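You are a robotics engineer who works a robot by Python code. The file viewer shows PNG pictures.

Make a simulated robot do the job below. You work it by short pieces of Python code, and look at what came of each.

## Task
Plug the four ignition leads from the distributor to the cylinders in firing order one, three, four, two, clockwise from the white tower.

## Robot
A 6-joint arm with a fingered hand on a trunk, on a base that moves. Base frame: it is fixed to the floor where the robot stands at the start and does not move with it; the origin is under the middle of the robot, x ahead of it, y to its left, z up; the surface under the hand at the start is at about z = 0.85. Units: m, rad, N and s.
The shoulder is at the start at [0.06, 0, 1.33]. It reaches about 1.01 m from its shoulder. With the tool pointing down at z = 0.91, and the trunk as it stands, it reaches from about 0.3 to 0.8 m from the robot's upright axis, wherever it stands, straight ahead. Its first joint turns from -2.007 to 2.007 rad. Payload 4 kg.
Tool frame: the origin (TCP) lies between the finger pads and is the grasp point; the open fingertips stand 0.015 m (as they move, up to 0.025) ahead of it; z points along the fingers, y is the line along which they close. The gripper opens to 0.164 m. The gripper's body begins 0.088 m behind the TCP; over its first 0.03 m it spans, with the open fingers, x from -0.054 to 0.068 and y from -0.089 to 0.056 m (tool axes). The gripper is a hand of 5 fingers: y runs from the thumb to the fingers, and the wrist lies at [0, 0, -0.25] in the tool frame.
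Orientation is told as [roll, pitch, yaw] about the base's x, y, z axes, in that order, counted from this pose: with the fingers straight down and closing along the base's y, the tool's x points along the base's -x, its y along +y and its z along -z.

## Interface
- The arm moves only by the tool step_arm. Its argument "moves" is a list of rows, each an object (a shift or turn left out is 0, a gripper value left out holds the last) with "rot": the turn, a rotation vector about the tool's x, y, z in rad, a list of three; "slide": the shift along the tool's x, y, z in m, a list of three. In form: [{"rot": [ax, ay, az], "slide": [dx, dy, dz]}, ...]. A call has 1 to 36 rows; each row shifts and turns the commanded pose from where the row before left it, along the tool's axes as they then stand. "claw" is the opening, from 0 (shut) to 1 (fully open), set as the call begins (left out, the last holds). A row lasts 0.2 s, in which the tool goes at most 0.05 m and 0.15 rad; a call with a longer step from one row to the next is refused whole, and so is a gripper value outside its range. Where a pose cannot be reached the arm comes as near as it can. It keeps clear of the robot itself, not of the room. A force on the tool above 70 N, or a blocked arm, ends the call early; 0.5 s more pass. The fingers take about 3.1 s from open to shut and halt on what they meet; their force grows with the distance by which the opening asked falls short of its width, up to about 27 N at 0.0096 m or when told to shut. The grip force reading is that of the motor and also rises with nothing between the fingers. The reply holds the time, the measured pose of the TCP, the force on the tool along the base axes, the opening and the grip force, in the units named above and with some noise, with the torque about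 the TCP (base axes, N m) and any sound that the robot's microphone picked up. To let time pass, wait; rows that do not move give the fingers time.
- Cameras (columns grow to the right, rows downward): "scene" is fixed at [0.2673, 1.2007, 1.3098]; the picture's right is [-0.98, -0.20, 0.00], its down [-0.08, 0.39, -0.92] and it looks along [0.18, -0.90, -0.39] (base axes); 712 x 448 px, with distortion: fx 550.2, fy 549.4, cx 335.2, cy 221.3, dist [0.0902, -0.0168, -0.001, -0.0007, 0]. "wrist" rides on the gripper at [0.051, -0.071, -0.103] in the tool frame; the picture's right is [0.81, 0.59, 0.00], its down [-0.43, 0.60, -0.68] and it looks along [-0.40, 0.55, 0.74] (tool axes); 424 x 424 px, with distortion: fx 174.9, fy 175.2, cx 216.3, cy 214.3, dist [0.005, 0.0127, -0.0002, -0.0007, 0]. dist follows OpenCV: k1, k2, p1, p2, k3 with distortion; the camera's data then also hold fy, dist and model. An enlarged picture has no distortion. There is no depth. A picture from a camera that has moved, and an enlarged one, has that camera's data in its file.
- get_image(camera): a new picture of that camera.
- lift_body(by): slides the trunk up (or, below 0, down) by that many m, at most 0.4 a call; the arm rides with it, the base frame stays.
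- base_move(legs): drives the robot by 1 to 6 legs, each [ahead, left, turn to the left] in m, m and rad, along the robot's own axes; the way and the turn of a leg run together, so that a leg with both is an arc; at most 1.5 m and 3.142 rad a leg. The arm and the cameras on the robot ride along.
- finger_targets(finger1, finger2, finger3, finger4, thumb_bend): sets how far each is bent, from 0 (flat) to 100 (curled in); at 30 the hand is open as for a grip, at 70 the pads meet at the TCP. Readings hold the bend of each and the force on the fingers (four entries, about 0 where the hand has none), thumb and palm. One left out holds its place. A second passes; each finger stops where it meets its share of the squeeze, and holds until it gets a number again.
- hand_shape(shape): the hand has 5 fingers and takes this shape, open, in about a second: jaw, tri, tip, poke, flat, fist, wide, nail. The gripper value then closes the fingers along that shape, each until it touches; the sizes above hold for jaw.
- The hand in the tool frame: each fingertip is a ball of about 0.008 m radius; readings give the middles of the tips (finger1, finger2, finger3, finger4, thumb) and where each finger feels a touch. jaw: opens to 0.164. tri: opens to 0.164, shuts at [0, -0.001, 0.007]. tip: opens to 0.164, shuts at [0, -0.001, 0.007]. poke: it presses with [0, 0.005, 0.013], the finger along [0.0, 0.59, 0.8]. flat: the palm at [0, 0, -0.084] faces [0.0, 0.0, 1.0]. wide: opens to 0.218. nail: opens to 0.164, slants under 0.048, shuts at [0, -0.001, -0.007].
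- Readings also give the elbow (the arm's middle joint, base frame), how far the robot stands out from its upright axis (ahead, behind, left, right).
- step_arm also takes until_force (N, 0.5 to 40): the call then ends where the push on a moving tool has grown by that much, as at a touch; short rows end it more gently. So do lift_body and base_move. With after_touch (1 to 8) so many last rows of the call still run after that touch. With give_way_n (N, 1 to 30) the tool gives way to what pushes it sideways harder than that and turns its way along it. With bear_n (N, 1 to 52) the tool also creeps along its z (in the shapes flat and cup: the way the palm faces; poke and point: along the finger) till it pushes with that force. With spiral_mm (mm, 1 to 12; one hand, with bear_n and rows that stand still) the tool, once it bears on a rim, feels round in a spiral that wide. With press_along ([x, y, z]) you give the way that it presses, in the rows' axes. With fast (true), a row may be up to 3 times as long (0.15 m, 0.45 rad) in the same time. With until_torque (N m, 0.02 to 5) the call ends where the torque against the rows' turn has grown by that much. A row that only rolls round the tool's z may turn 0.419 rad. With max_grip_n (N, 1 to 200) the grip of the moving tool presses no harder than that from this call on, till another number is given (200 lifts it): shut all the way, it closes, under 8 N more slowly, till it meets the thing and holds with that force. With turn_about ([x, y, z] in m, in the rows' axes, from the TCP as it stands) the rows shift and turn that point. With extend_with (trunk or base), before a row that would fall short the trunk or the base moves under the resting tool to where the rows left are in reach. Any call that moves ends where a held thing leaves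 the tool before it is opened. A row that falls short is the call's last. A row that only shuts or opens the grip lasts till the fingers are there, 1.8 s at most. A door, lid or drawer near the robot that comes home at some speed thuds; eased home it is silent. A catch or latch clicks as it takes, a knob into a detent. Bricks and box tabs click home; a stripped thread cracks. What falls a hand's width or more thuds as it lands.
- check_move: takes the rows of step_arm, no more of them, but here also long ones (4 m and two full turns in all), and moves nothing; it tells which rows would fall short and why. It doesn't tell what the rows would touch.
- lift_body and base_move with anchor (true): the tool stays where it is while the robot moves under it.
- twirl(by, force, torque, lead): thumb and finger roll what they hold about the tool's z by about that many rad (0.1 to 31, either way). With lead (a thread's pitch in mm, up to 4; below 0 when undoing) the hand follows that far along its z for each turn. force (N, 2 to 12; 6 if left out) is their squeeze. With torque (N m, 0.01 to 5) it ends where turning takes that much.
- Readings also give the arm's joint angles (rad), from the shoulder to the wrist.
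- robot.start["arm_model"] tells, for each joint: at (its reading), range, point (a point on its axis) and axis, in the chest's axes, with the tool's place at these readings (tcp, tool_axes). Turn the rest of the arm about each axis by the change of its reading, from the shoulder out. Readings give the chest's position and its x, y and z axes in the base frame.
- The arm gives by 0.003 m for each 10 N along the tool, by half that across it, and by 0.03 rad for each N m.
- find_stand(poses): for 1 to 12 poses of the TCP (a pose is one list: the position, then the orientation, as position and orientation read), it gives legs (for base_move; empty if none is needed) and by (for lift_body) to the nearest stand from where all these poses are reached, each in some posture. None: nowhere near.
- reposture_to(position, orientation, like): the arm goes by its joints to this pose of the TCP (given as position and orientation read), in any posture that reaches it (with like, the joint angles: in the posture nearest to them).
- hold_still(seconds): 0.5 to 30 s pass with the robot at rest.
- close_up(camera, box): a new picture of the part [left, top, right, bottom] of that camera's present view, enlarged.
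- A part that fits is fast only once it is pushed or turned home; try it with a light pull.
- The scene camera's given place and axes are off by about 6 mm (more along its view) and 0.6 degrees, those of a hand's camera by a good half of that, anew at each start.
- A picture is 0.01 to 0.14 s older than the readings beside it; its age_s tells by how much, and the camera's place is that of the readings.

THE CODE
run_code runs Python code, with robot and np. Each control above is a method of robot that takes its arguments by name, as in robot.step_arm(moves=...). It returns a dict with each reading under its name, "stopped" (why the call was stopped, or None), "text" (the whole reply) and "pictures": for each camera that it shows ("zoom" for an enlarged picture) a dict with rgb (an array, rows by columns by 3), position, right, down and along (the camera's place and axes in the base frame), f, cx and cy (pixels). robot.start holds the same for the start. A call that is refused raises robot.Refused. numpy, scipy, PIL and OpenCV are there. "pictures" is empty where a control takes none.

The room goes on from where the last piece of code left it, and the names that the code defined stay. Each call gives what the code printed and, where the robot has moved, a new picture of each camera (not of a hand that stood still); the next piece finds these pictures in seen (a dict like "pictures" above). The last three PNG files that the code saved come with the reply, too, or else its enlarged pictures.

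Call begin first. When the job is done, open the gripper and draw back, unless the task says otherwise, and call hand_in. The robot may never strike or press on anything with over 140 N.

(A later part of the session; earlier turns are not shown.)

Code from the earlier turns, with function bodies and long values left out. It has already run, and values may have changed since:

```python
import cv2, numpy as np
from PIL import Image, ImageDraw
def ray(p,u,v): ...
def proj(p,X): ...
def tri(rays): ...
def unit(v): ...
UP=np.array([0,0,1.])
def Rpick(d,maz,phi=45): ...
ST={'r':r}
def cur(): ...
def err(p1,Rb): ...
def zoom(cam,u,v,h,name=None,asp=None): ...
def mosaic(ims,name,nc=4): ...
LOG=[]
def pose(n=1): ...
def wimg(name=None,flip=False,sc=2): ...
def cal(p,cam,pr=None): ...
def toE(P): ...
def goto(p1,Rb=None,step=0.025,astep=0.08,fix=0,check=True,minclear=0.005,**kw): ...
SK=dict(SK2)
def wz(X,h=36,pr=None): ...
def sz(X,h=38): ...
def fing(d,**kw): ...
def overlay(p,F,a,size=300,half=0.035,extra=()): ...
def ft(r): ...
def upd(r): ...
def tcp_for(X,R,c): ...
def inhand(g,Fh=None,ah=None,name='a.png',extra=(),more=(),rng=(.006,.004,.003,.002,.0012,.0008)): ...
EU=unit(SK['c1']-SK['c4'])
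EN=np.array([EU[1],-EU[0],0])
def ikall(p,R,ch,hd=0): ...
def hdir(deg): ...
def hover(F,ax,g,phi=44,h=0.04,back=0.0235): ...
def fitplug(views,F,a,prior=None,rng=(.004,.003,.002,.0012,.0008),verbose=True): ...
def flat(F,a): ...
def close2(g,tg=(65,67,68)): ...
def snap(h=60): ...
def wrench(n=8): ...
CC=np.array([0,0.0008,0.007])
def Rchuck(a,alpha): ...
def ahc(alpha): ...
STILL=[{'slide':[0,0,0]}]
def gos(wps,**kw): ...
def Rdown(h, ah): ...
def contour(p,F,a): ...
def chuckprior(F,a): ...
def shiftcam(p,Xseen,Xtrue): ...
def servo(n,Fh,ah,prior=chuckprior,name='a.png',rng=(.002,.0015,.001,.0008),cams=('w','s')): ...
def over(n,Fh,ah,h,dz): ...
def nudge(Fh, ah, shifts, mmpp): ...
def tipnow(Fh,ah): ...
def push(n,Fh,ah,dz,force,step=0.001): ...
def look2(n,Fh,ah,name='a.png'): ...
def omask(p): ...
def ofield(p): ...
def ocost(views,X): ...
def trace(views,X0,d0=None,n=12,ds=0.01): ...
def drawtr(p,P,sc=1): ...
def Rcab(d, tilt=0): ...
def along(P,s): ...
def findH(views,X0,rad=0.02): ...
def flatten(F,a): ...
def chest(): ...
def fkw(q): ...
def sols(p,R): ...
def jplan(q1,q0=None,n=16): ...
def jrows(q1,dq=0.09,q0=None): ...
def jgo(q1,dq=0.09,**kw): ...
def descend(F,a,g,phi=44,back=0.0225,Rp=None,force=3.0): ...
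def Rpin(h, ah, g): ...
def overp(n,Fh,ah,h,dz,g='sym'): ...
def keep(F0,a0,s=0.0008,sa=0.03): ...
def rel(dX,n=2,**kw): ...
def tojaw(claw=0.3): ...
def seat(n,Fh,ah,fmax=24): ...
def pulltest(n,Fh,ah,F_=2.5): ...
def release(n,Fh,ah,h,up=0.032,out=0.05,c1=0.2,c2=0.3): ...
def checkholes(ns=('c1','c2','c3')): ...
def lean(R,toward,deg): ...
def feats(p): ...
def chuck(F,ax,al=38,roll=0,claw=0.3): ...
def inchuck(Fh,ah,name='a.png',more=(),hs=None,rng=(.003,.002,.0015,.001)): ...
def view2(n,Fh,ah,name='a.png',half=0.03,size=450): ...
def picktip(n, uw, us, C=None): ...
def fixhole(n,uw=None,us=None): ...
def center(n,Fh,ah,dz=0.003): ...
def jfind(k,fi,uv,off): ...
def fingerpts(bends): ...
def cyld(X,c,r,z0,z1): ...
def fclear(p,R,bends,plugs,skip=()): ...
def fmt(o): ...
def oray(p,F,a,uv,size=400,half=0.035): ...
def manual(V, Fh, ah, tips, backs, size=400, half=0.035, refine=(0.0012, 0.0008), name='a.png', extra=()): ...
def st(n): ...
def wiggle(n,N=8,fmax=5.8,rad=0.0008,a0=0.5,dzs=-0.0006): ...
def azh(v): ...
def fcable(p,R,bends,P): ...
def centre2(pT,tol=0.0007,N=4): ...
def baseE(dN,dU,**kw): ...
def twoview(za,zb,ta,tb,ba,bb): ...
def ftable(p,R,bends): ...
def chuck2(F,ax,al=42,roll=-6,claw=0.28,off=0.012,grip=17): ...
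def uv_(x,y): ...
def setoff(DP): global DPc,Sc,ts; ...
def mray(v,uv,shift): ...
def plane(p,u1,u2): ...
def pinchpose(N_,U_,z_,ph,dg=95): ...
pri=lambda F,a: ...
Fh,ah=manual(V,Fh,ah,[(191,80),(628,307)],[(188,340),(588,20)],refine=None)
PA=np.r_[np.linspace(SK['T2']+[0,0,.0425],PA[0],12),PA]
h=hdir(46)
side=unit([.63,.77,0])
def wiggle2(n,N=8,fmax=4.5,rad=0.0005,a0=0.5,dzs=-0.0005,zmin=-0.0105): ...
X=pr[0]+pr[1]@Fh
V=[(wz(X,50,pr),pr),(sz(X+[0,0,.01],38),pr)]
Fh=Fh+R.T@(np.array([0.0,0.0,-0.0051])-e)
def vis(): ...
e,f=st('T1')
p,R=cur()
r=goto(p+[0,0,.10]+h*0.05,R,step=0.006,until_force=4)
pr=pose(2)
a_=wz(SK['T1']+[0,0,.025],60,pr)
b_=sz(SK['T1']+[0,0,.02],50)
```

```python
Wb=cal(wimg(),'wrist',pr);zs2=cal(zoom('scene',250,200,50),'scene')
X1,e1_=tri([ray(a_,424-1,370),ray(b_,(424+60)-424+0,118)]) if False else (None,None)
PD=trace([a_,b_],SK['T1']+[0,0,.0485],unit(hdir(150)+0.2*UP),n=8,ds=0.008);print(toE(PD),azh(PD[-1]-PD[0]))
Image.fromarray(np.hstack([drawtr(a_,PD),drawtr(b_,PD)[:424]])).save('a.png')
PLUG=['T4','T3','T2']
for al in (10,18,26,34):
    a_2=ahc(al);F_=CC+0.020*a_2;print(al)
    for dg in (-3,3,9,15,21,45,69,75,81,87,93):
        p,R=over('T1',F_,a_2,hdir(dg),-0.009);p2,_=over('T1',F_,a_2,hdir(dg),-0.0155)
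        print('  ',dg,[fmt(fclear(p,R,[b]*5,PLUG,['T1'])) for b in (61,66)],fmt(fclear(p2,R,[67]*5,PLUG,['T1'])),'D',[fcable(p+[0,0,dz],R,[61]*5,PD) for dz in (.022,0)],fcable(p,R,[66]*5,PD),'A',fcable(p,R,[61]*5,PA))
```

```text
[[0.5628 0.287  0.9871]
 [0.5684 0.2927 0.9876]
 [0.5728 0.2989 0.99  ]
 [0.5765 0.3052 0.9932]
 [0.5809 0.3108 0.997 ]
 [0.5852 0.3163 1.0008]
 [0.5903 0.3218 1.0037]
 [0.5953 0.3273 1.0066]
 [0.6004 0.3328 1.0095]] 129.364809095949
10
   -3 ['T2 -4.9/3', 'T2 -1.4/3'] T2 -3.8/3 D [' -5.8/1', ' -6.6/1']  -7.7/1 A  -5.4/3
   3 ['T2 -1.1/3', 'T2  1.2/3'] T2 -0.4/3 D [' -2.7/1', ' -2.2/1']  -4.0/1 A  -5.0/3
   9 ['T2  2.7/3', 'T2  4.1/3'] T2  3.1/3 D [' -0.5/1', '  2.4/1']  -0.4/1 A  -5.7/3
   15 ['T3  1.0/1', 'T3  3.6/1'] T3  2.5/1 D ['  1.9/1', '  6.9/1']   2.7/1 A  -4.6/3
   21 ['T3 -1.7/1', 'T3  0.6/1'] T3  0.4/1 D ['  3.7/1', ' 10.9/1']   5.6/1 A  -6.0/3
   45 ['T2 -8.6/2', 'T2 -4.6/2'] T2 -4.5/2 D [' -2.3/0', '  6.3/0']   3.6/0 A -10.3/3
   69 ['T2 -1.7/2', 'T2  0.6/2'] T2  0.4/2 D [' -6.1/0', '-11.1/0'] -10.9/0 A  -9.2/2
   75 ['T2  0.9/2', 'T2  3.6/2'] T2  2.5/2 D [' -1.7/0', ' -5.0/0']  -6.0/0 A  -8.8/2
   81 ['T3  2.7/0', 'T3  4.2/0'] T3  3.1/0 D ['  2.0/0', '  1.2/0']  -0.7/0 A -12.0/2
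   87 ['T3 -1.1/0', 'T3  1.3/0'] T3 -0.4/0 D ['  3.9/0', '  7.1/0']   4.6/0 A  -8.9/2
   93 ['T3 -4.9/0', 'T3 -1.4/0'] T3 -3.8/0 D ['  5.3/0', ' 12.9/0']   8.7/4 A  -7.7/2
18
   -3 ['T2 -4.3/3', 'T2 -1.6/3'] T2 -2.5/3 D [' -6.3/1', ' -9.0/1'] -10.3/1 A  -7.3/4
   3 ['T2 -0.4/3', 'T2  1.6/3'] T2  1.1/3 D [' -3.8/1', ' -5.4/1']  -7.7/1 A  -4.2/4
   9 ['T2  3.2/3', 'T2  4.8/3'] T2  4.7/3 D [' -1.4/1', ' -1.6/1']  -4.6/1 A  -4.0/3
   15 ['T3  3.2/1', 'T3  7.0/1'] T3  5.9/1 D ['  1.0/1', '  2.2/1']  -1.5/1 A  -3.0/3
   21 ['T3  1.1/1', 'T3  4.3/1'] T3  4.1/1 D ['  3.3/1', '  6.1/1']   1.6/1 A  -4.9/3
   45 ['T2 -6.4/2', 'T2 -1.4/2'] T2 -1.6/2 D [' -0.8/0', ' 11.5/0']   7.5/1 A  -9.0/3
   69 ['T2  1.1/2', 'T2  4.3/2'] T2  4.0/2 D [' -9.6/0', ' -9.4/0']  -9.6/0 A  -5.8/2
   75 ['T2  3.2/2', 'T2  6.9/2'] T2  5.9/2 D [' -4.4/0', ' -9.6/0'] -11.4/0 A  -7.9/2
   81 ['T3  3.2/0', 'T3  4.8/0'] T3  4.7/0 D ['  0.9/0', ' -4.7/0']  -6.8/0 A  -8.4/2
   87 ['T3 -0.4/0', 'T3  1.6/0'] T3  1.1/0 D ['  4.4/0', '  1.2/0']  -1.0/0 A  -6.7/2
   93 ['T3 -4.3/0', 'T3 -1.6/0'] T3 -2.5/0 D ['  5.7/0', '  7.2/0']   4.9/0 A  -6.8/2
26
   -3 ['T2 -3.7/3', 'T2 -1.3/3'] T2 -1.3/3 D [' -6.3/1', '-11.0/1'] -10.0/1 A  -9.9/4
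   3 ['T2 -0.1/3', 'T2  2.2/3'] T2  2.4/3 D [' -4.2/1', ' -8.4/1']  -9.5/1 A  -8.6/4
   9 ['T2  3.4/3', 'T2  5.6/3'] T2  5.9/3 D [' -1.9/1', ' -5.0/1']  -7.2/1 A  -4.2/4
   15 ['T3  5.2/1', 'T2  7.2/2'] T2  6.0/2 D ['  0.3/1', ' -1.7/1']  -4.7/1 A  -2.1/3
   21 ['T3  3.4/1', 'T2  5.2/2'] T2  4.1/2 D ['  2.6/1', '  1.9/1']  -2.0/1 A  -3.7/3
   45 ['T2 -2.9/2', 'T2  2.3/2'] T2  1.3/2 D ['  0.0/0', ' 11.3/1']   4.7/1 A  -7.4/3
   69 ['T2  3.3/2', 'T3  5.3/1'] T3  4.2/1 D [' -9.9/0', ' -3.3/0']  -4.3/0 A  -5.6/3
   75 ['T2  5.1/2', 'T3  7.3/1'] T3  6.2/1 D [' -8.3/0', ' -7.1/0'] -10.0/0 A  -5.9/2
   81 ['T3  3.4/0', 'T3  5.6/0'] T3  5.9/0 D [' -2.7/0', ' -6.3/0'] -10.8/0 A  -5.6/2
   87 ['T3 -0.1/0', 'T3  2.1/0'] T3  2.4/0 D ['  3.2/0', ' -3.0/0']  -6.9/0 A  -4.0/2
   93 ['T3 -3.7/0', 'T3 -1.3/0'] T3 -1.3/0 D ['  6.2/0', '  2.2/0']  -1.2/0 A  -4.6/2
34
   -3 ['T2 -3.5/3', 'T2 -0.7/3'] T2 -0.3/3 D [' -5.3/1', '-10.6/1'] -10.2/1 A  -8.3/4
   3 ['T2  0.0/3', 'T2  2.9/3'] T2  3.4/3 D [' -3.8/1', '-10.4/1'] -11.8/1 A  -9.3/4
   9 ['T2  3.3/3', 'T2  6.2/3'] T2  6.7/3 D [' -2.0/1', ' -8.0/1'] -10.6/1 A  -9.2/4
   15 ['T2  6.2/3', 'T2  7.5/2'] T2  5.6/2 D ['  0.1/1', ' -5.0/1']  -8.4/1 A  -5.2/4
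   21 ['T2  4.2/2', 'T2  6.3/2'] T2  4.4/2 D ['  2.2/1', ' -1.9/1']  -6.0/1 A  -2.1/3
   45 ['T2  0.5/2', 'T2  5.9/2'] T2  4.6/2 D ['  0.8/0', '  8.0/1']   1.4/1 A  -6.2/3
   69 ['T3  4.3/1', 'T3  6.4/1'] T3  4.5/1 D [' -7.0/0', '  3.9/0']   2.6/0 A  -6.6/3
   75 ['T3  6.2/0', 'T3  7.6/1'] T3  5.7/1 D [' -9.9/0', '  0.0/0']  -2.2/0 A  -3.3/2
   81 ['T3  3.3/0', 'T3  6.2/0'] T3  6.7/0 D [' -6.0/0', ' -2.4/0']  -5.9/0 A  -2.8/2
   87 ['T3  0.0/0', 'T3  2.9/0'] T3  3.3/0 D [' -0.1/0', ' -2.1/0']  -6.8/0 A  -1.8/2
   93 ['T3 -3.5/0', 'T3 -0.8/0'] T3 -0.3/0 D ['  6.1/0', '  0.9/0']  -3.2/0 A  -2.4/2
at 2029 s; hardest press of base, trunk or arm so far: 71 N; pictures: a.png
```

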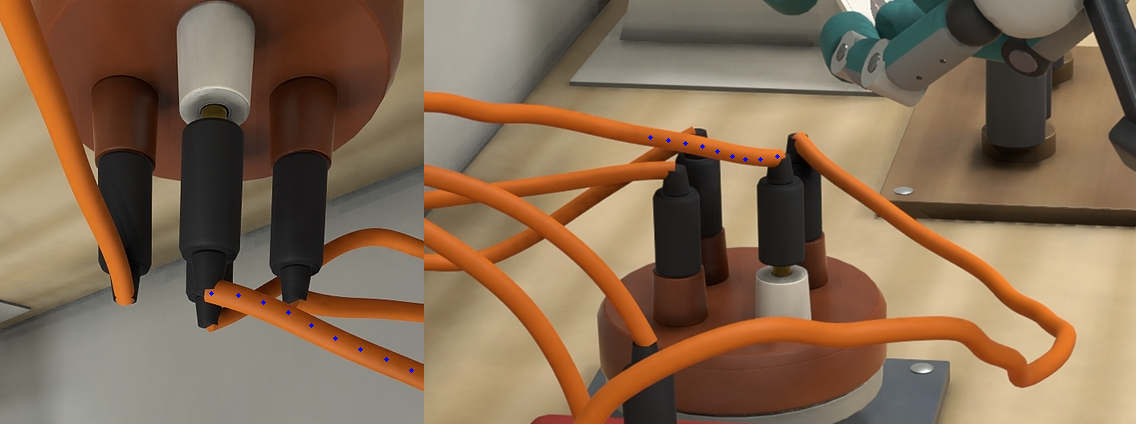

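```python
p,R=cur();r=goto(p+[0,0,.04],R,step=0.012,until_force=5)
tojaw(0.22)
Rm=Rdown(hdir(10),ahc(42));pm=EN*.545+EU*.29+UP*1.09
gos([(pm,Rm)],step=0.012,astep=0.06,until_force=6)
r=upd(robot.lift_body(by=1.29-ST['r']['chest position'][2],anchor=True));print(r['chest position'],toE(r['position']),r['joint angles'])
h=hdir(16);ah=ahc(16);Fh=CC+0.020*ah
pC,RC=over('T1',Fh,ah,h,-0.009)
q1=sols(pC+[0,0,.075]+h*0.02,RC)[0];print(q1,sols(pC,RC)[0])
r=jgo(q1,dq=0.06,until_force=8)
r=goto(pC+[0,0,.042],RC,step=0.006,fix=1,until_force=4)
look2('T1',Fh,ah)
```

```text
jaw F 0.0 bend [61.0, 61.0, 61.0, 61.0, 61.0] ff [0.0, 0.0, 0.0, 0.1, 0.0, 0.0] tips [[25.3, -8.2, 6.2], [15.4, 21.0, 6.1], [-15.2, 21.9, 6.2], [-25.0, -7.5, 6.3], [-0.1, -26.1, 5.6]]
[0.5148 0.3408 1.09  ] [ 0.1634  0.7212  0.      2.3144 -0.1049 -0.6266  0.0154] {'margin': 0.21, 'err': 0.0, 'jump': 0.09, 'wmin': 0.63, 'clear': (0.11, 'palm-panel')}
[-0.0488, 0.4131, 1.2896] [[0.5468 0.2899 1.09  ]] [0.162, 0.262, 0.0, 2.414, -0.22, -0.264, 0.147]
[ 0.1196  0.41    0.      2.1318 -0.0508  0.3222  0.1015] [ 0.1221  0.6244  0.      2.0445 -0.0793  0.1954  0.1287]
jplan [ 0.1196  0.41    0.      2.1318 -0.0508  0.3222  0.1015] margin 0.43 (0.068, 'arm-panel') tcp lo [0.541  0.2838 1.0463] hi [0.547  0.2932 1.0902]
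q err [ 0.0004 -0.002   0.      0.0032  0.0058 -0.0042 -0.0085]
at 2053 s; hardest press of base, trunk or arm so far: 71 N; pictures: scene, wrist, a.png
```

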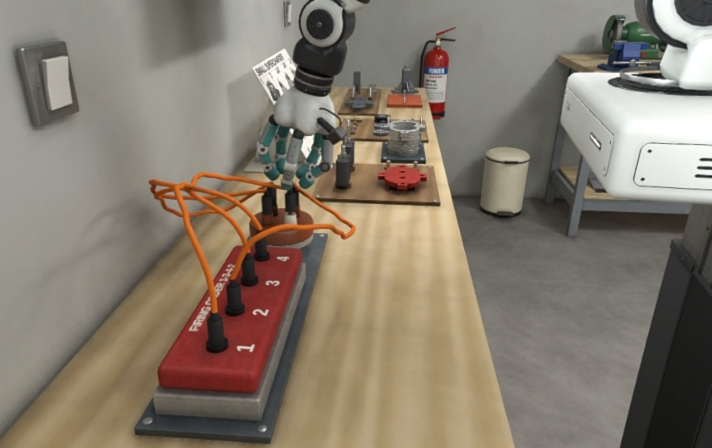

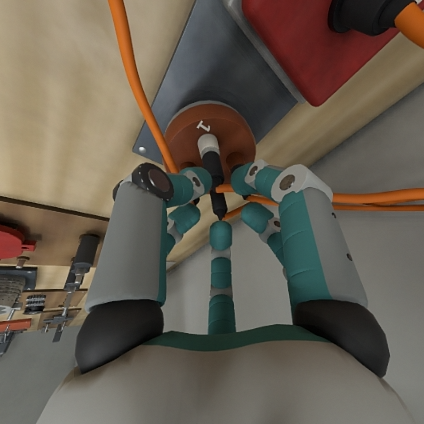

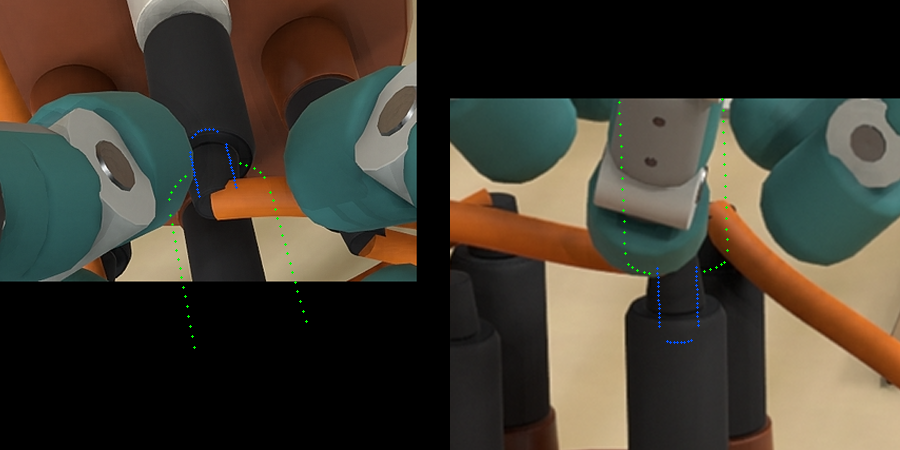

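```python
r=goto(pC+[0,0,.02],RC,step=0.003,until_force=3,check=False);print(r['ft_force'],r['finger forces'],err(pC,RC)[0]*1000)
if not r['stopped']:
    r=goto(pC+[0,0,.0005],RC,step=0.003,until_force=3,check=False)
r=upd(robot.hold_still(seconds=0.5));print(r['mean force'],r['finger forces'],err(pC,RC)[0]*1000)
look2('T1',Fh,ah)
```

```text
[-0.7, -1.1, -0.2] [0.1, 0.0, 0.1, 0.0, 0.0, 0.0] [ 1.2378  0.8084 21.1765]
[0.11, -0.05, 0.87] [0.0, 0.0, 0.1, 0.0, 0.0, 0.0] [-0.6622  0.1084 -0.1235]
at 2058 s; hardest press of base, trunk or arm so far: 71 N; pictures: scene, wrist, a.png
```

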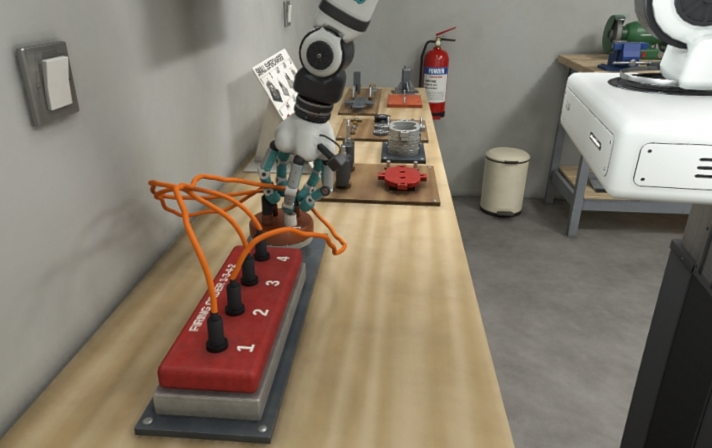

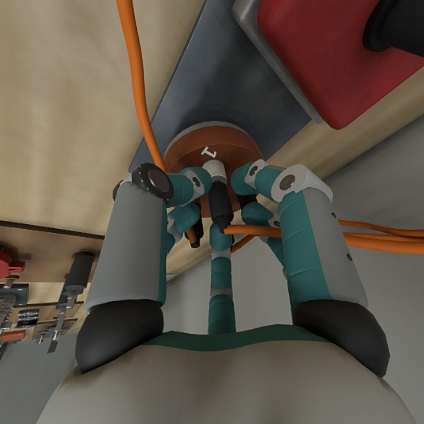

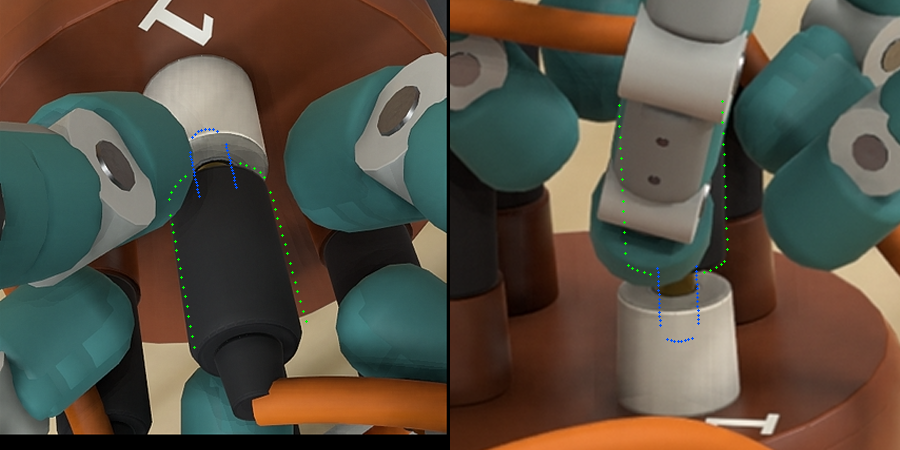

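```python
r=upd(robot.step_arm(moves=STILL*4,claw=0.17,max_grip_n=10))
r=upd(robot.step_arm(moves=STILL*10,claw=0.0));ft(r);e,f=st('T1')
r=upd(robot.step_arm(moves=STILL*6,claw=0.0,max_grip_n=22));r=upd(robot.hold_still(seconds=1));ft(r);e,f=st('T1')
ok=False
if np.hypot(*f[:2])<4: ok=seat('T1',Fh,ah,fmax=25)
look2('T1',Fh,ah)
```

```text
jaw F 7.7 bend [67.0, 66.0, 66.0, 67.0, 67.0] ff [7.1, 7.1, 8.1, 8.5, 7.9, 0.0] tips [[11.7, -3.8, 6.9], [9.3, 11.6, 7.3], [-8.7, 13.2, 7.7], [-13.0, -5.2, 7.9], [-0.1, -12.5, 6.8]]
[-0.6  1.  -9.1] [-0.29, -1.15, 2.02] [8.9, 9.9, 10.3, 10.3, 11.0, 0.0] [68.0, 66.0, 66.0, 67.0, 68.0]
jaw F 22.2 bend [68.0, 67.0, 67.0, 67.0, 67.0] ff [20.9, 19.9, 21.1, 22.3, 23.1, 0.1] tips [[11.6, -2.9, 5.3], [8.9, 11.1, 7.0], [-8.4, 12.5, 7.5], [-11.7, -4.6, 7.2], [-0.5, -12.5, 5.6]]
[-0.5  1.1 -9.6] [-2.38, -1.75, 0.43] [20.9, 20.0, 21.0, 22.4, 23.2, 0.1] [68.0, 67.0, 67.0, 67.0, 67.0]
tip-hole mm [ -0.9   0.3 -10.4] F [-2.71, -1.18, 6.0] ff [21.4, 20.6, 21.5, 22.9, 23.8, 0.0]
tip-hole mm [ -1.   -0.2 -10.2] F [-3.72, -1.87, 7.8] ff [21.4, 20.5, 21.7, 23.3, 24.6, 0.0]
tip-hole mm [ -2.    1.1 -11.2] F [-1.89, -0.59, 10.72] ff [21.8, 21.5, 22.0, 23.1, 23.4, 0.1]
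tip-hole mm [ -1.4   1.  -13.4] F [-1.14, -0.37, 10.74] ff [21.8, 21.9, 22.4, 23.2, 23.2, 0.1]
>> heard: snap
tip-hole mm [ -1.2   1.1 -16.2] F [-2.27, -0.56, 10.15] ff [22.0, 21.7, 22.1, 23.3, 23.7, 0.0]
tip-hole mm [ -1.1   0.7 -15.8] F [-2.43, -0.33, 12.66] ff [22.0, 21.7, 22.4, 23.7, 24.3, 0.0]
tip-hole mm [ -1.    0.7 -16. ] F [-2.89, -0.65, 15.38] ff [22.1, 22.0, 22.5, 24.0, 24.8, 0.0]
snapped True
at 2075 s; hardest press of base, trunk or arm so far: 71 N; pictures: scene, wrist, a.png
```

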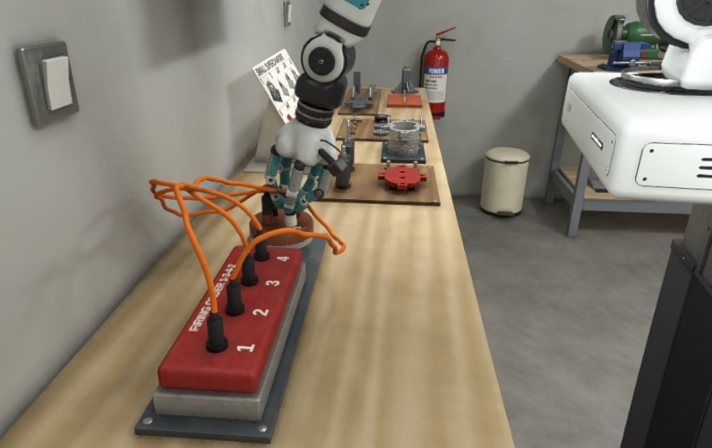

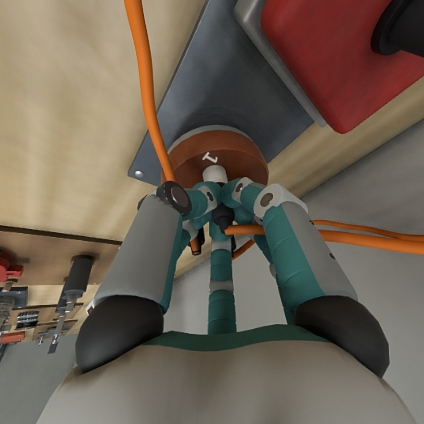

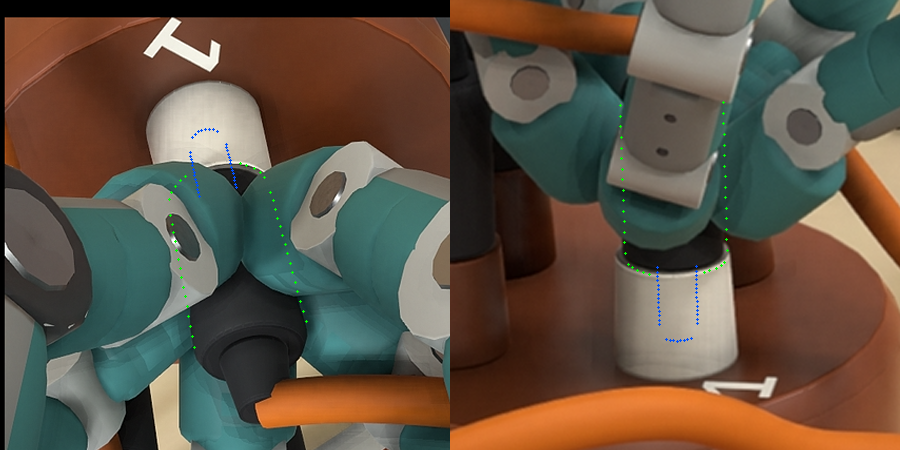

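```python
pulltest('T1',Fh,ah)
release('T1',Fh,ah,h,up=0.06,out=0.04,c1=0.21,c2=0.23)
p,R=cur();r=goto(p+[0,0,.05]+h*0.04,R,step=0.01,until_force=5);print(r['ft_force'],r['finger forces'])
z1=zoom('scene',278,212,36,'a.png');z2=zoom('scene',240,295,65,'b.png')
```

```text
pull [-0.95, -1.37, -3.42] tip [ -1.4   0.6 -15.2]
[0.1, 0.0, 0.0, 0.0, 0.0, 0.1]
[1.0, -0.1, -0.1] [0.0, 0.0, 0.0, 0.0, 0.1, 0.0]
[0.0, -0.5, 0.3] [0.1, 0.0, 0.0, 0.0, 0.0, 0.1]
at 2100 s; hardest press of base, trunk or arm so far: 71 N; pictures: scene, wrist, a.png, b.png
```

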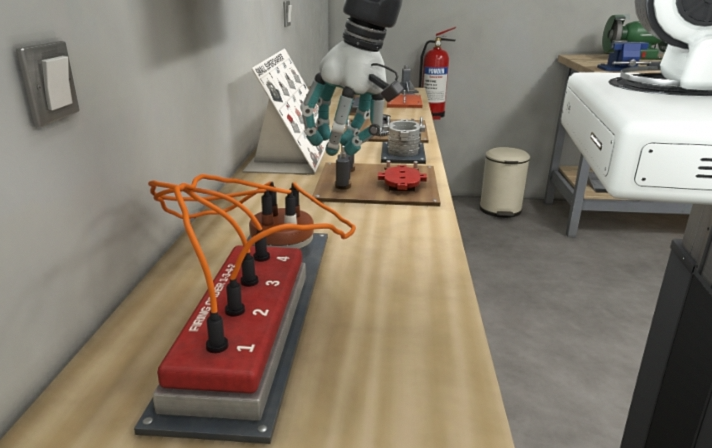

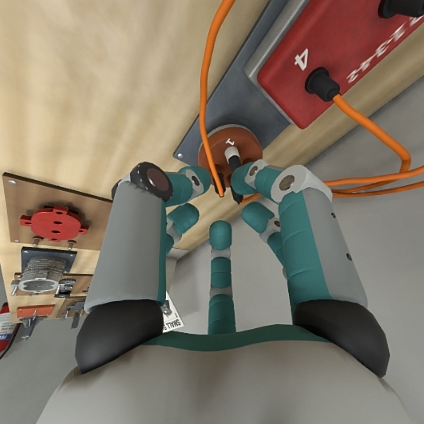

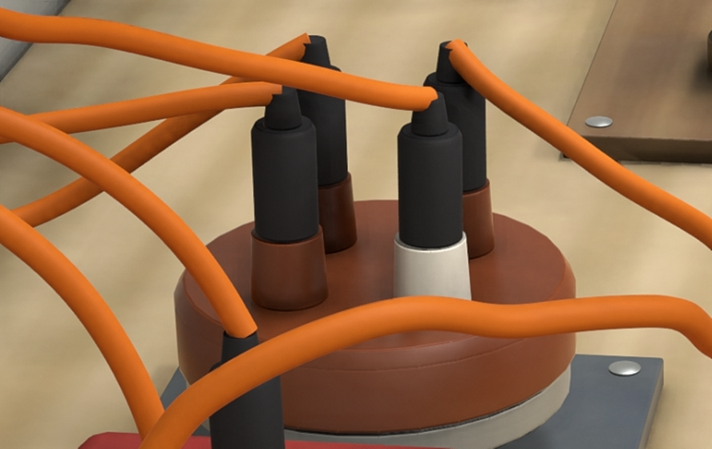

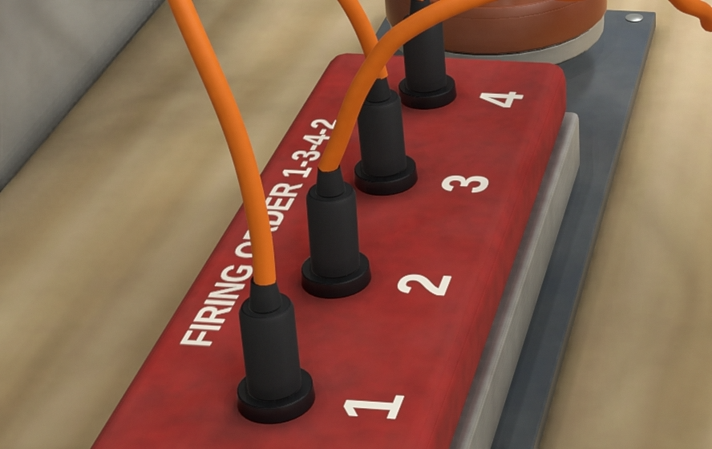

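```python
p,R=cur();r=goto(EN*.45+EU*.36+UP*1.14,R,step=0.015,until_force=6)
r=upd(robot.lift_body(by=0.12))
r=upd(robot.step_arm(moves=STILL*12,claw=1.0,max_grip_n=200))
Rv=Rpick(hdir(-90),-54,44);pv=EN*.53+EU*.42+UP*1.22
qs=sols(pv,Rv);print(qs,ST['r']['joint angles'])
r=jgo(qs[0],dq=0.07,until_force=6)
r=upd(robot.hold_still(seconds=2))
Wt=cal(wimg(),'wrist',pose(2));im=cv2.resize(Wt['rgb'],None,fx=2.2,fy=2.2,interpolation=cv2.INTER_CUBIC)
for n in SK:
    u=proj(Wt,SK[n])[0]*2.2;cv2.putText(im,n,(int(u[0])+10,int(u[1])-8),cv2.FONT_HERSHEY_SIMPLEX,0.6,(0,0,255),2)
Image.fromarray(im).save('a.png')
```

```text
[array([-0.4683,  0.5764,  0.    ,  1.8626, -0.7815,  1.1721, -1.344 ]), array([-0.4683,  0.5764,  0.    ,  1.8626,  2.3601, -1.1721,  1.7976])] [-0.01, -0.045, 0.0, 2.412, -0.101, 0.499, 0.269]
jplan [-0.4683  0.5764  0.      1.8626 -0.7815  1.1721 -1.344 ] margin 0.24 (0.147, 'arm-over2') tcp lo [0.4473 0.3603 1.2199] hi [0.53   0.42   1.2607]
q err [-0.0027 -0.0024  0.      0.0014 -0.0005  0.0039  0.004 ]
at 2120 s; hardest press of base, trunk or arm so far: 71 N; pictures: scene, wrist, a.png
```

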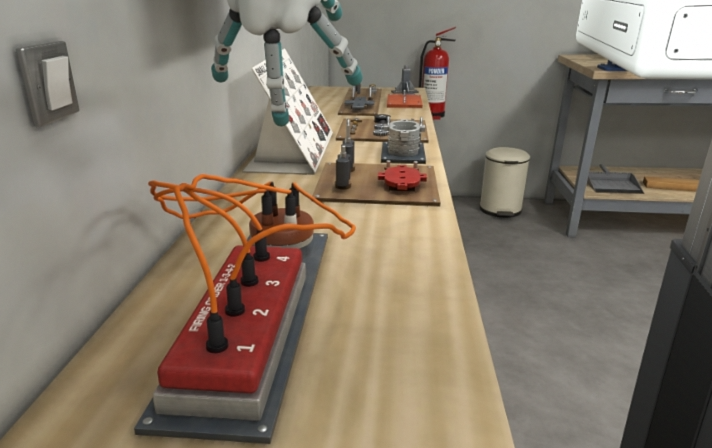

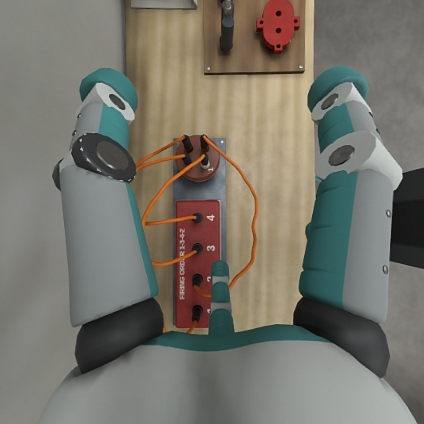

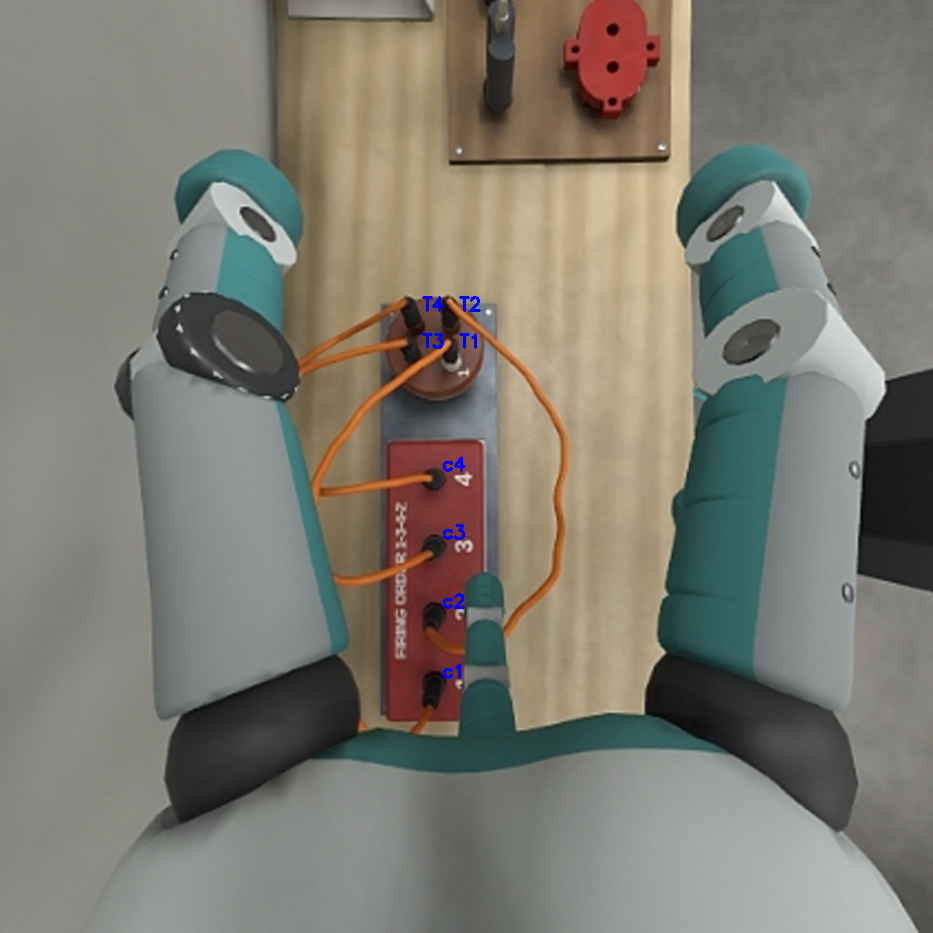

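```python
p,R=cur();r=goto(EN*.38+EU*.42+UP*1.24,R,step=0.02,until_force=6)
r=upd(robot.hold_still(seconds=5));print(r['mean force'],r['finger forces'],r['gripper_width'])
s1=robot.get_image(camera='scene')['pictures']['scene']['rgb']
Image.fromarray(np.vstack([robot.start['pictures']['scene']['rgb'],s1])).save('c.png')
z1=zoom('scene',278,212,36,'a.png');z2=zoom('scene',240,295,65,'b.png')
print([t for t in LOG if 'heard' in t or 'leant' in t][-30:])
```

```text
.011]\nstands out: [0.688, 0.324, 0.308, 0.308]\nchest position: [-0.0579, 0.5081, 1.437]\nchest axes: [[1.0, -0.0098, -0.0018], [0.0098, 1.0, -0.0009], [0.0018, 0.0009, 1.0]]\nheard: snap\nhardest press of base, trunk or arm so far: 71 N\nstops so far: 1", "clock: 1142.1\nposition: [0.5699, 0.3436, 0.9639]\norientation: [0.333, -0.001, -1.696]\nft_force: [-1.9, 1.7, 10.9]\ntorque: [0.01, 0.05, 0.01]\ngripper_width: 0.0107\ngrasp_force: 21.8\nshape: jaw\nbend: [68.0, 67.0, 67.0, 67.0, 67.0]\nfinger forces: [21.9, 22.9, 21.5, 23.1, 23.5, 0.0]\nfingertips: [[0.0131, -0.0025, 0.0066], [0.0089, 0.0111, 0.0066], [-0.0083, 0.0106, 0.0071], [-0.0126, -0.003, 0.0069], [-0.0001, -0.012, 0.006]]\ntouch: [[0.0076, -0.0018, 0.0071], [0.0049, 0.0081, 0.0063], [-0.0048, 0.008, 0.0057], [-0.0071, -0.0024, 0.0076], [0.0, -0.0079, 0.0071]]\njoint angles: [0.293, 0.745, 0.0, 1.852, 0.274, 0.22, -0.435]\nelbow: [0.2565, 0.4269, 1.5249]\njoints allow a turn about the tool's z of: [3.491, -2.618]\ntrunk travel left (down, up): [-0.822, 0.168]\nrobot x, y, heading: [-0.0627, 0.5112, -0.011]\nstands out: [0.672, 0.324, 0.308, 0.308]\nchest position: [-0.0588, 0.5071, 1.2937]\nchest axes: [[1.0, -0.0098, -0.0007], [0.0098, 1.0, -0.0005], [0.0007, 0.0005, 1.0]]\nheard: snap\nhardest press of base, trunk or arm so far: 71 N\nstops so far: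 1", "clock: 1238.0\nposition: [0.565, 0.9232, 1.0114]\norientation: [-0.14, 0.041, -2.857]\nft_force: [0.4, -0.1, -1.4]\ntorque: [0.08, 0.01, 0.01]\ngripper_width: 0.0157\ngrasp_force: 16.6\nshape: jaw\nbend: [67.0, 68.0, 68.0, 68.0, 66.0]\nfinger forces: [14.0, 15.8, 14.6, 15.0, 15.1, 0.0]\nfingertips: [[0.0137, -0.0043, 0.0063], [0.0096, 0.0108, 0.0064], [-0.0089, 0.0105, 0.0056], [-0.0126, -0.004, 0.0063], [0.0004, -0.0152, 0.0058]]\ntouch: [[0.0091, -0.0045, 0.0062], [0.0051, 0.0072, 0.0046], [-0.0052, 0.0068, 0.0047], [-0.0083, -0.0036, 0.0056], [-0.0004, -0.0099, 0.0085]]\njoint angles: [-0.454, 0.89, 0.0, 1.368, 0.183, 0.824, 1.609]\nelbow: [0.2619, 0.7409, 1.4848]\njoints allow a turn about the tool's z of: [1.396, -4.538]\nthe wrist leant on something, up to 73 N\ntrunk travel left (down, up): [-0.821, 0.169]\nrobot x, y, heading: [-0.0677, 0.6089, -0.009]\nstands out: [0.691, 0.327, 0.408, 0.308]\nchest position: [-0.0679, 0.6134, 1.295]\nchest axes: [[1.0, -0.0072, -0.0011], [0.0072, 1.0, -0.0013], [0.0011, 0.0013, 1.0]]\nhardest press of base, trunk or arm so far: 71 N\nstops so far: 3\nstopped in row 7: the arm was blocked (hand on something outside); the commanded pose is now the measured one", "clock: 1240.4\nposition: [0.567, 0.9233, 0.9596]\norientation: [-0.14, 0.041, -2.857]\nft_force: [-0.3, -0.8, 0.3]\ntorque: [0.03, 0.0, 0.0]\ngripper_width: 0.0155\ngrasp_force: 17.1\nshape: jaw\nbend: [67.0, 68.0, 68.0, 68.0, 66.0]\nfinger forces: [14.4, 15.4, 14.6, 15.2, 15.0, 0.0]\nfingertips: [[0.0139, -0.0052, 0.0058], [0.0094, 0.0098, 0.0061], [-0.0089, 0.0105, 0.0056], [-0.0126, -0.004, 0.0063], [0.0004, -0.0152, 0.0058]]\ntouch: [[0.009, -0.0043, 0.0057], [0.0062, 0.0074, 0.0048], [-0.0056, 0.0077, 0.0039], [-0.0087, -0.0046, 0.006], [-0.0002, -0.0101, 0.0075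]]\njoint angles: [-0.454, 0.976, 0.0, 1.347, 0.195, 0.759, 1.592]\nelbow: [0.2748, 0.745, 1.4568]\njoints allow a turn about the tool's z of: [1.396, -4.538]\nthe wrist leant on something, up to 10 N\ntrunk travel left (down, up): [-0.821, 0.169]\nrobot x, y, heading: [-0.0681, 0.6089, -0.009]\nstands out: [0.692, 0.327, 0.409, 0.308]\nchest position: [-0.0668, 0.6127, 1.2938]\nchest axes: [[1.0, -0.0069, -0.0021], [0.0069, 1.0, -0.0021], [0.0021, 0.0021, 1.0]]\nhardest press of base, trunk or arm so far: 71 N\nstops so far: 3", "clock: 1364.8\nposition: [0.5255, 0.6253, 0.9483]\norientation: [0.222, -0.014, 2.977]\nft_force: [1.4, 0.6, 9.7]\ntorque: [0.0, -0.01, 0.01]\ngripper_width: 0.0165\ngrasp_force: 21.4\nshape: jaw\nbend: [68.0, 68.0, 68.0, 69.0, 66.0]\nfinger forces: [20.6, 20.7, 20.5, 21.0, 21.1, 0.0]\nfingertips: [[0.0143, -0.0032, 0.0042], [0.0102, 0.0099, 0.0056], [-0.0084, 0.0101, 0.0066], [-0.0129, -0.002, 0.0054], [0.0005, -0.0142, 0.0051]]\ntouch: [[0.0095, -0.0026, 0.0053], [0.0068, 0.0058, 0.0051], [-0.0058, 0.0063, 0.0054], [-0.0078, -0.0022, 0.005], [0.0002, -0.0093, 0.0062]]\njoint angles: [-0.131, 1.175, 0.0, 1.524, -0.401, 0.557, 2.213]\nelbow: [0.3287, 0.6545, 1.5438]\njoints allow a turn about the tool's z of: [0.698, -5.236]\ntrunk travel left (down, up): [-0.971, 0.019]\nrobot x, y, heading: [-0.0681, 0.6089, -0.009]\nstands out: [0.685, 0.327, 0.308, 0.308]\nchest position: [-0.0677, 0.6129, 1.4406]\nchest axes: [[1.0, -0.0069, -0.0015], [0.0069, 1.0, -0.0012], [0.0015, 0.0012, 1.0]]\nheard: snap\nhardest press of base, trunk or arm so far: 71 N\nstops so far: 3", "clock: 1640.6\nposition: [0.5326, 0.2987, 0.9655]\norientation: [0.3, 0.0, -1.476]\nft_force: [-1.6, 0.1, 10.4]\ntorque: [0.05, 0.08, 0.01]\ngripper_width: 0.0109\ngrasp_force: 22.0\nshape: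 jaw\nbend: [67.0, 67.0, 67.0, 68.0, 67.0]\nfinger forces: [23.4, 22.8, 24.0, 19.2, 23.9, 0.0]\nfingertips: [[0.013, -0.0038, 0.0076], [0.0072, 0.0118, 0.0074], [-0.0079, 0.011, 0.0069], [-0.0127, -0.0042, 0.0051], [0.0, -0.0118, 0.0057]]\ntouch: [[0.0086, -0.0022, 0.0073], [0.0041, 0.0075, 0.0056], [-0.0055, 0.0075, 0.0059], [-0.0078, -0.0019, 0.006], [-0.0005, -0.0077, 0.0067]]\njoint angles: [0.253, 0.674, 0.0, 2.007, 0.534, 0.206, -0.866]\nelbow: [0.2504, 0.3443, 1.5485]\njoints allow a turn about the tool's z of: [3.84, -2.094]\ntrunk travel left (down, up): [-0.825, 0.165]\nrobot x, y, heading: [-0.0515, 0.4118, -0.01]\nstands out: [0.627, 0.312, 0.308, 0.308]\nchest position: [-0.0492, 0.4108, 1.2964]\nchest axes: [[1.0, -0.0067, -0.0006], [0.0067, 1.0, -0.0006], [0.0006, 0.0006, 1.0]]\nheard: snap\nhardest press of base, trunk or arm so far: 71 N\nstops so far: 3", "clock: 1845.6\nposition: [0.5189, 0.7043, 0.9528]\norientation: [0.386, 0.024, 3.13]\nft_force: [1.0, -1.3, 10.6]\ntorque: [-0.06, -0.04, -0.01]\ngripper_width: 0.016\ngrasp_force: 20.7\nshape: jaw\nbend: [68.0, 67.0, 67.0, 68.0, 66.0]\nfinger forces: [20.8, 19.5, 19.7, 18.5, 15.0, 0.0]\nfingertips: [[0.0121, -0.0036, 0.0063], [0.0094, 0.0114, 0.0062], [-0.0099, 0.012, 0.0046], [-0.0138, -0.0029, 0.0061], [-0.0002, -0.0117, 0.005]]\ntouch: [[0.0083, -0.0021, 0.0068], [0.0056, 0.0077, 0.0034], [-0.0053, 0.0087, 0.0041], [-0.0075, -0.002, 0.0059], [-0.0013, -0.0079, 0.0055]]\njoint angles: [-0.438, 1.138, 0.0, 1.491, -0.545, 0.74, 2.468]\nelbow: [0.298, 0.7004, 1.5211]\njoints allow a turn about the tool's z of: [0.524, -5.411]\ntrunk travel left (down, up): [-0.934, 0.056]\nrobot x, y, heading: [-0.0597, 0.555, -0.004]\nstands out: [0.654, 0.327, 0.309, 0.313]\nchest position: [-0.0633, 0.5617, 1.4059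]\nchest axes: [[1.0, -0.0068, -0.0014], [0.0068, 1.0, -0.0016], [0.0014, 0.0016, 1.0]]\nheard: snap\nhardest press of base, trunk or arm so far: 71 N\nstops so far: 3", "clock: 2071.7\nposition: [0.5289, 0.341, 0.9643]\norientation: [0.282, 0.002, -1.755]\nft_force: [-3.0, -1.0, 10.0]\ntorque: [-0.01, 0.08, 0.01]\ngripper_width: 0.0099\ngrasp_force: 21.5\nshape: jaw\nbend: [68.0, 67.0, 67.0, 67.0, 67.0]\nfinger forces: [22.0, 21.6, 22.2, 23.5, 23.8, 0.1]\nfingertips: [[0.0116, -0.0029, 0.0053], [0.0089, 0.0111, 0.007], [-0.0082, 0.0124, 0.0068], [-0.0121, -0.0049, 0.0072], [-0.0005, -0.0125, 0.0056]]\ntouch: [[0.007, -0.002, 0.0065], [0.0049, 0.0095, 0.006], [-0.0057, 0.0079, 0.0055], [-0.0081, -0.0022, 0.0078], [0.0011, -0.0082, 0.007]]\njoint angles: [0.124, 0.635, 0.0, 2.047, -0.072, 0.175, 0.12]\nelbow: [0.2485, 0.3813, 1.5494]\njoints allow a turn about the tool's z of: [2.967, -3.142]\ntrunk travel left (down, up): [-0.818, 0.172]\nrobot x, y, heading: [-0.0559, 0.4112, -0.009]\nstands out: [0.625, 0.313, 0.308, 0.308]\nchest position: [-0.0503, 0.4142, 1.2891]\nchest axes: [[1.0, -0.0082, -0.0006], [0.0082, 1.0, -0.0006], [0.0006, 0.0006, 1.0]]\nheard: snap\nhardest press of base, trunk or arm so far: 71 N\nstops so far: 3"]
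at 2132 s; hardest press of base, trunk or arm so far: 71 N; pictures: scene, wrist, c.png, a.png, b.png
```

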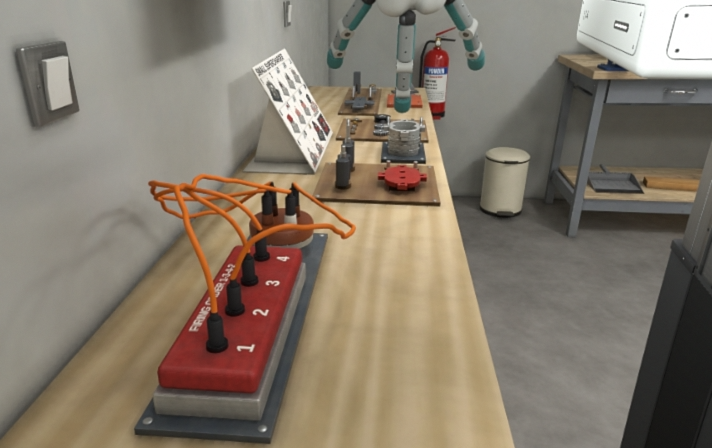

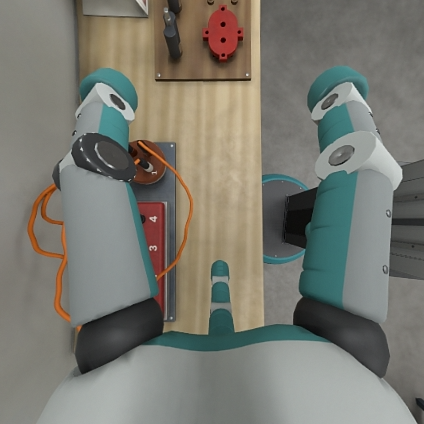

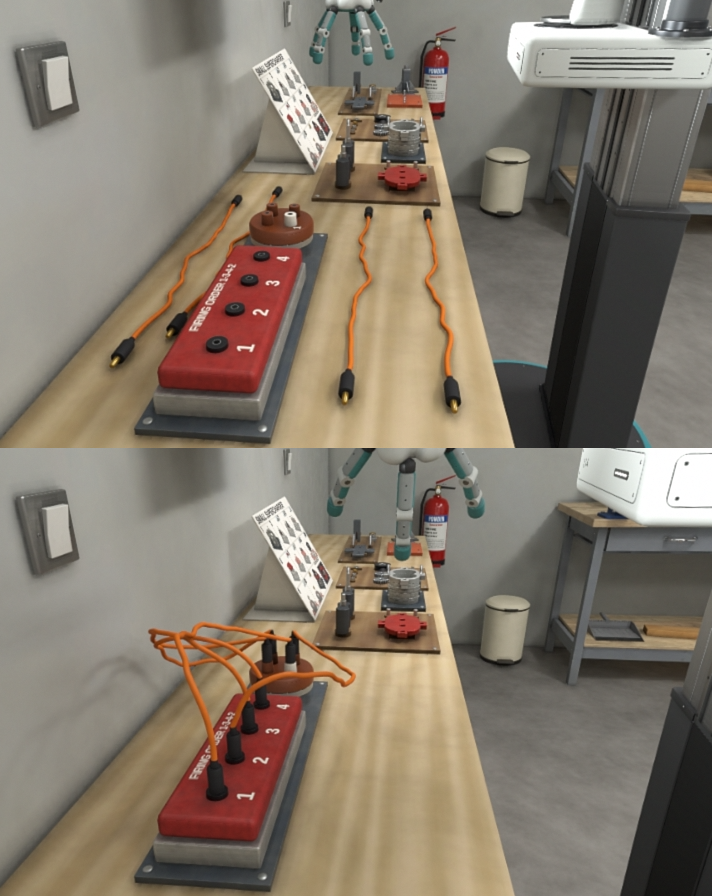

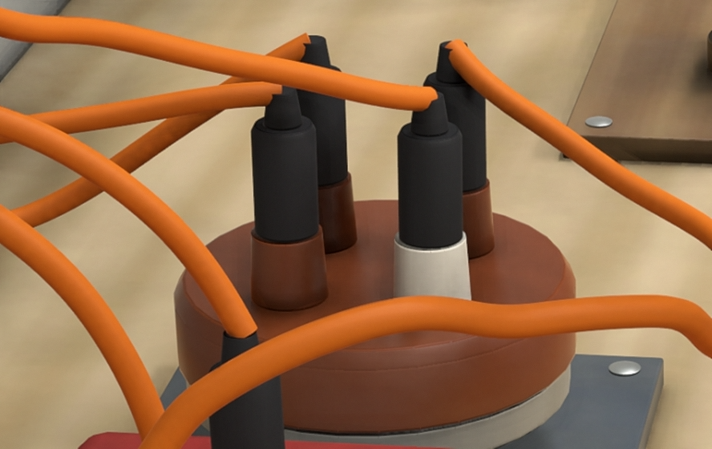

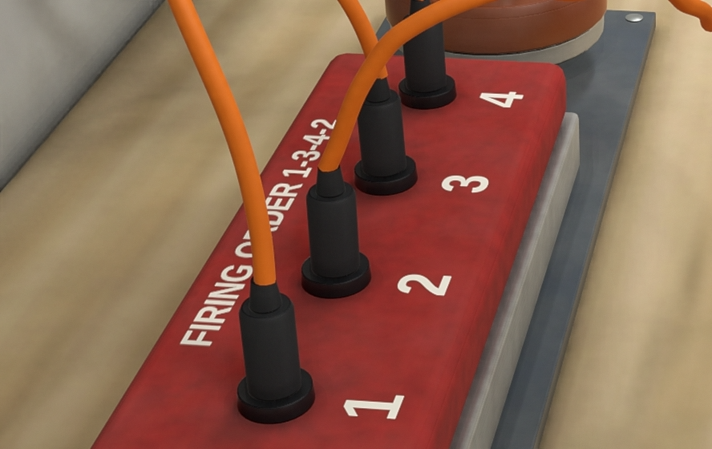

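Request:
hand_in()

```text
Handed in.
```

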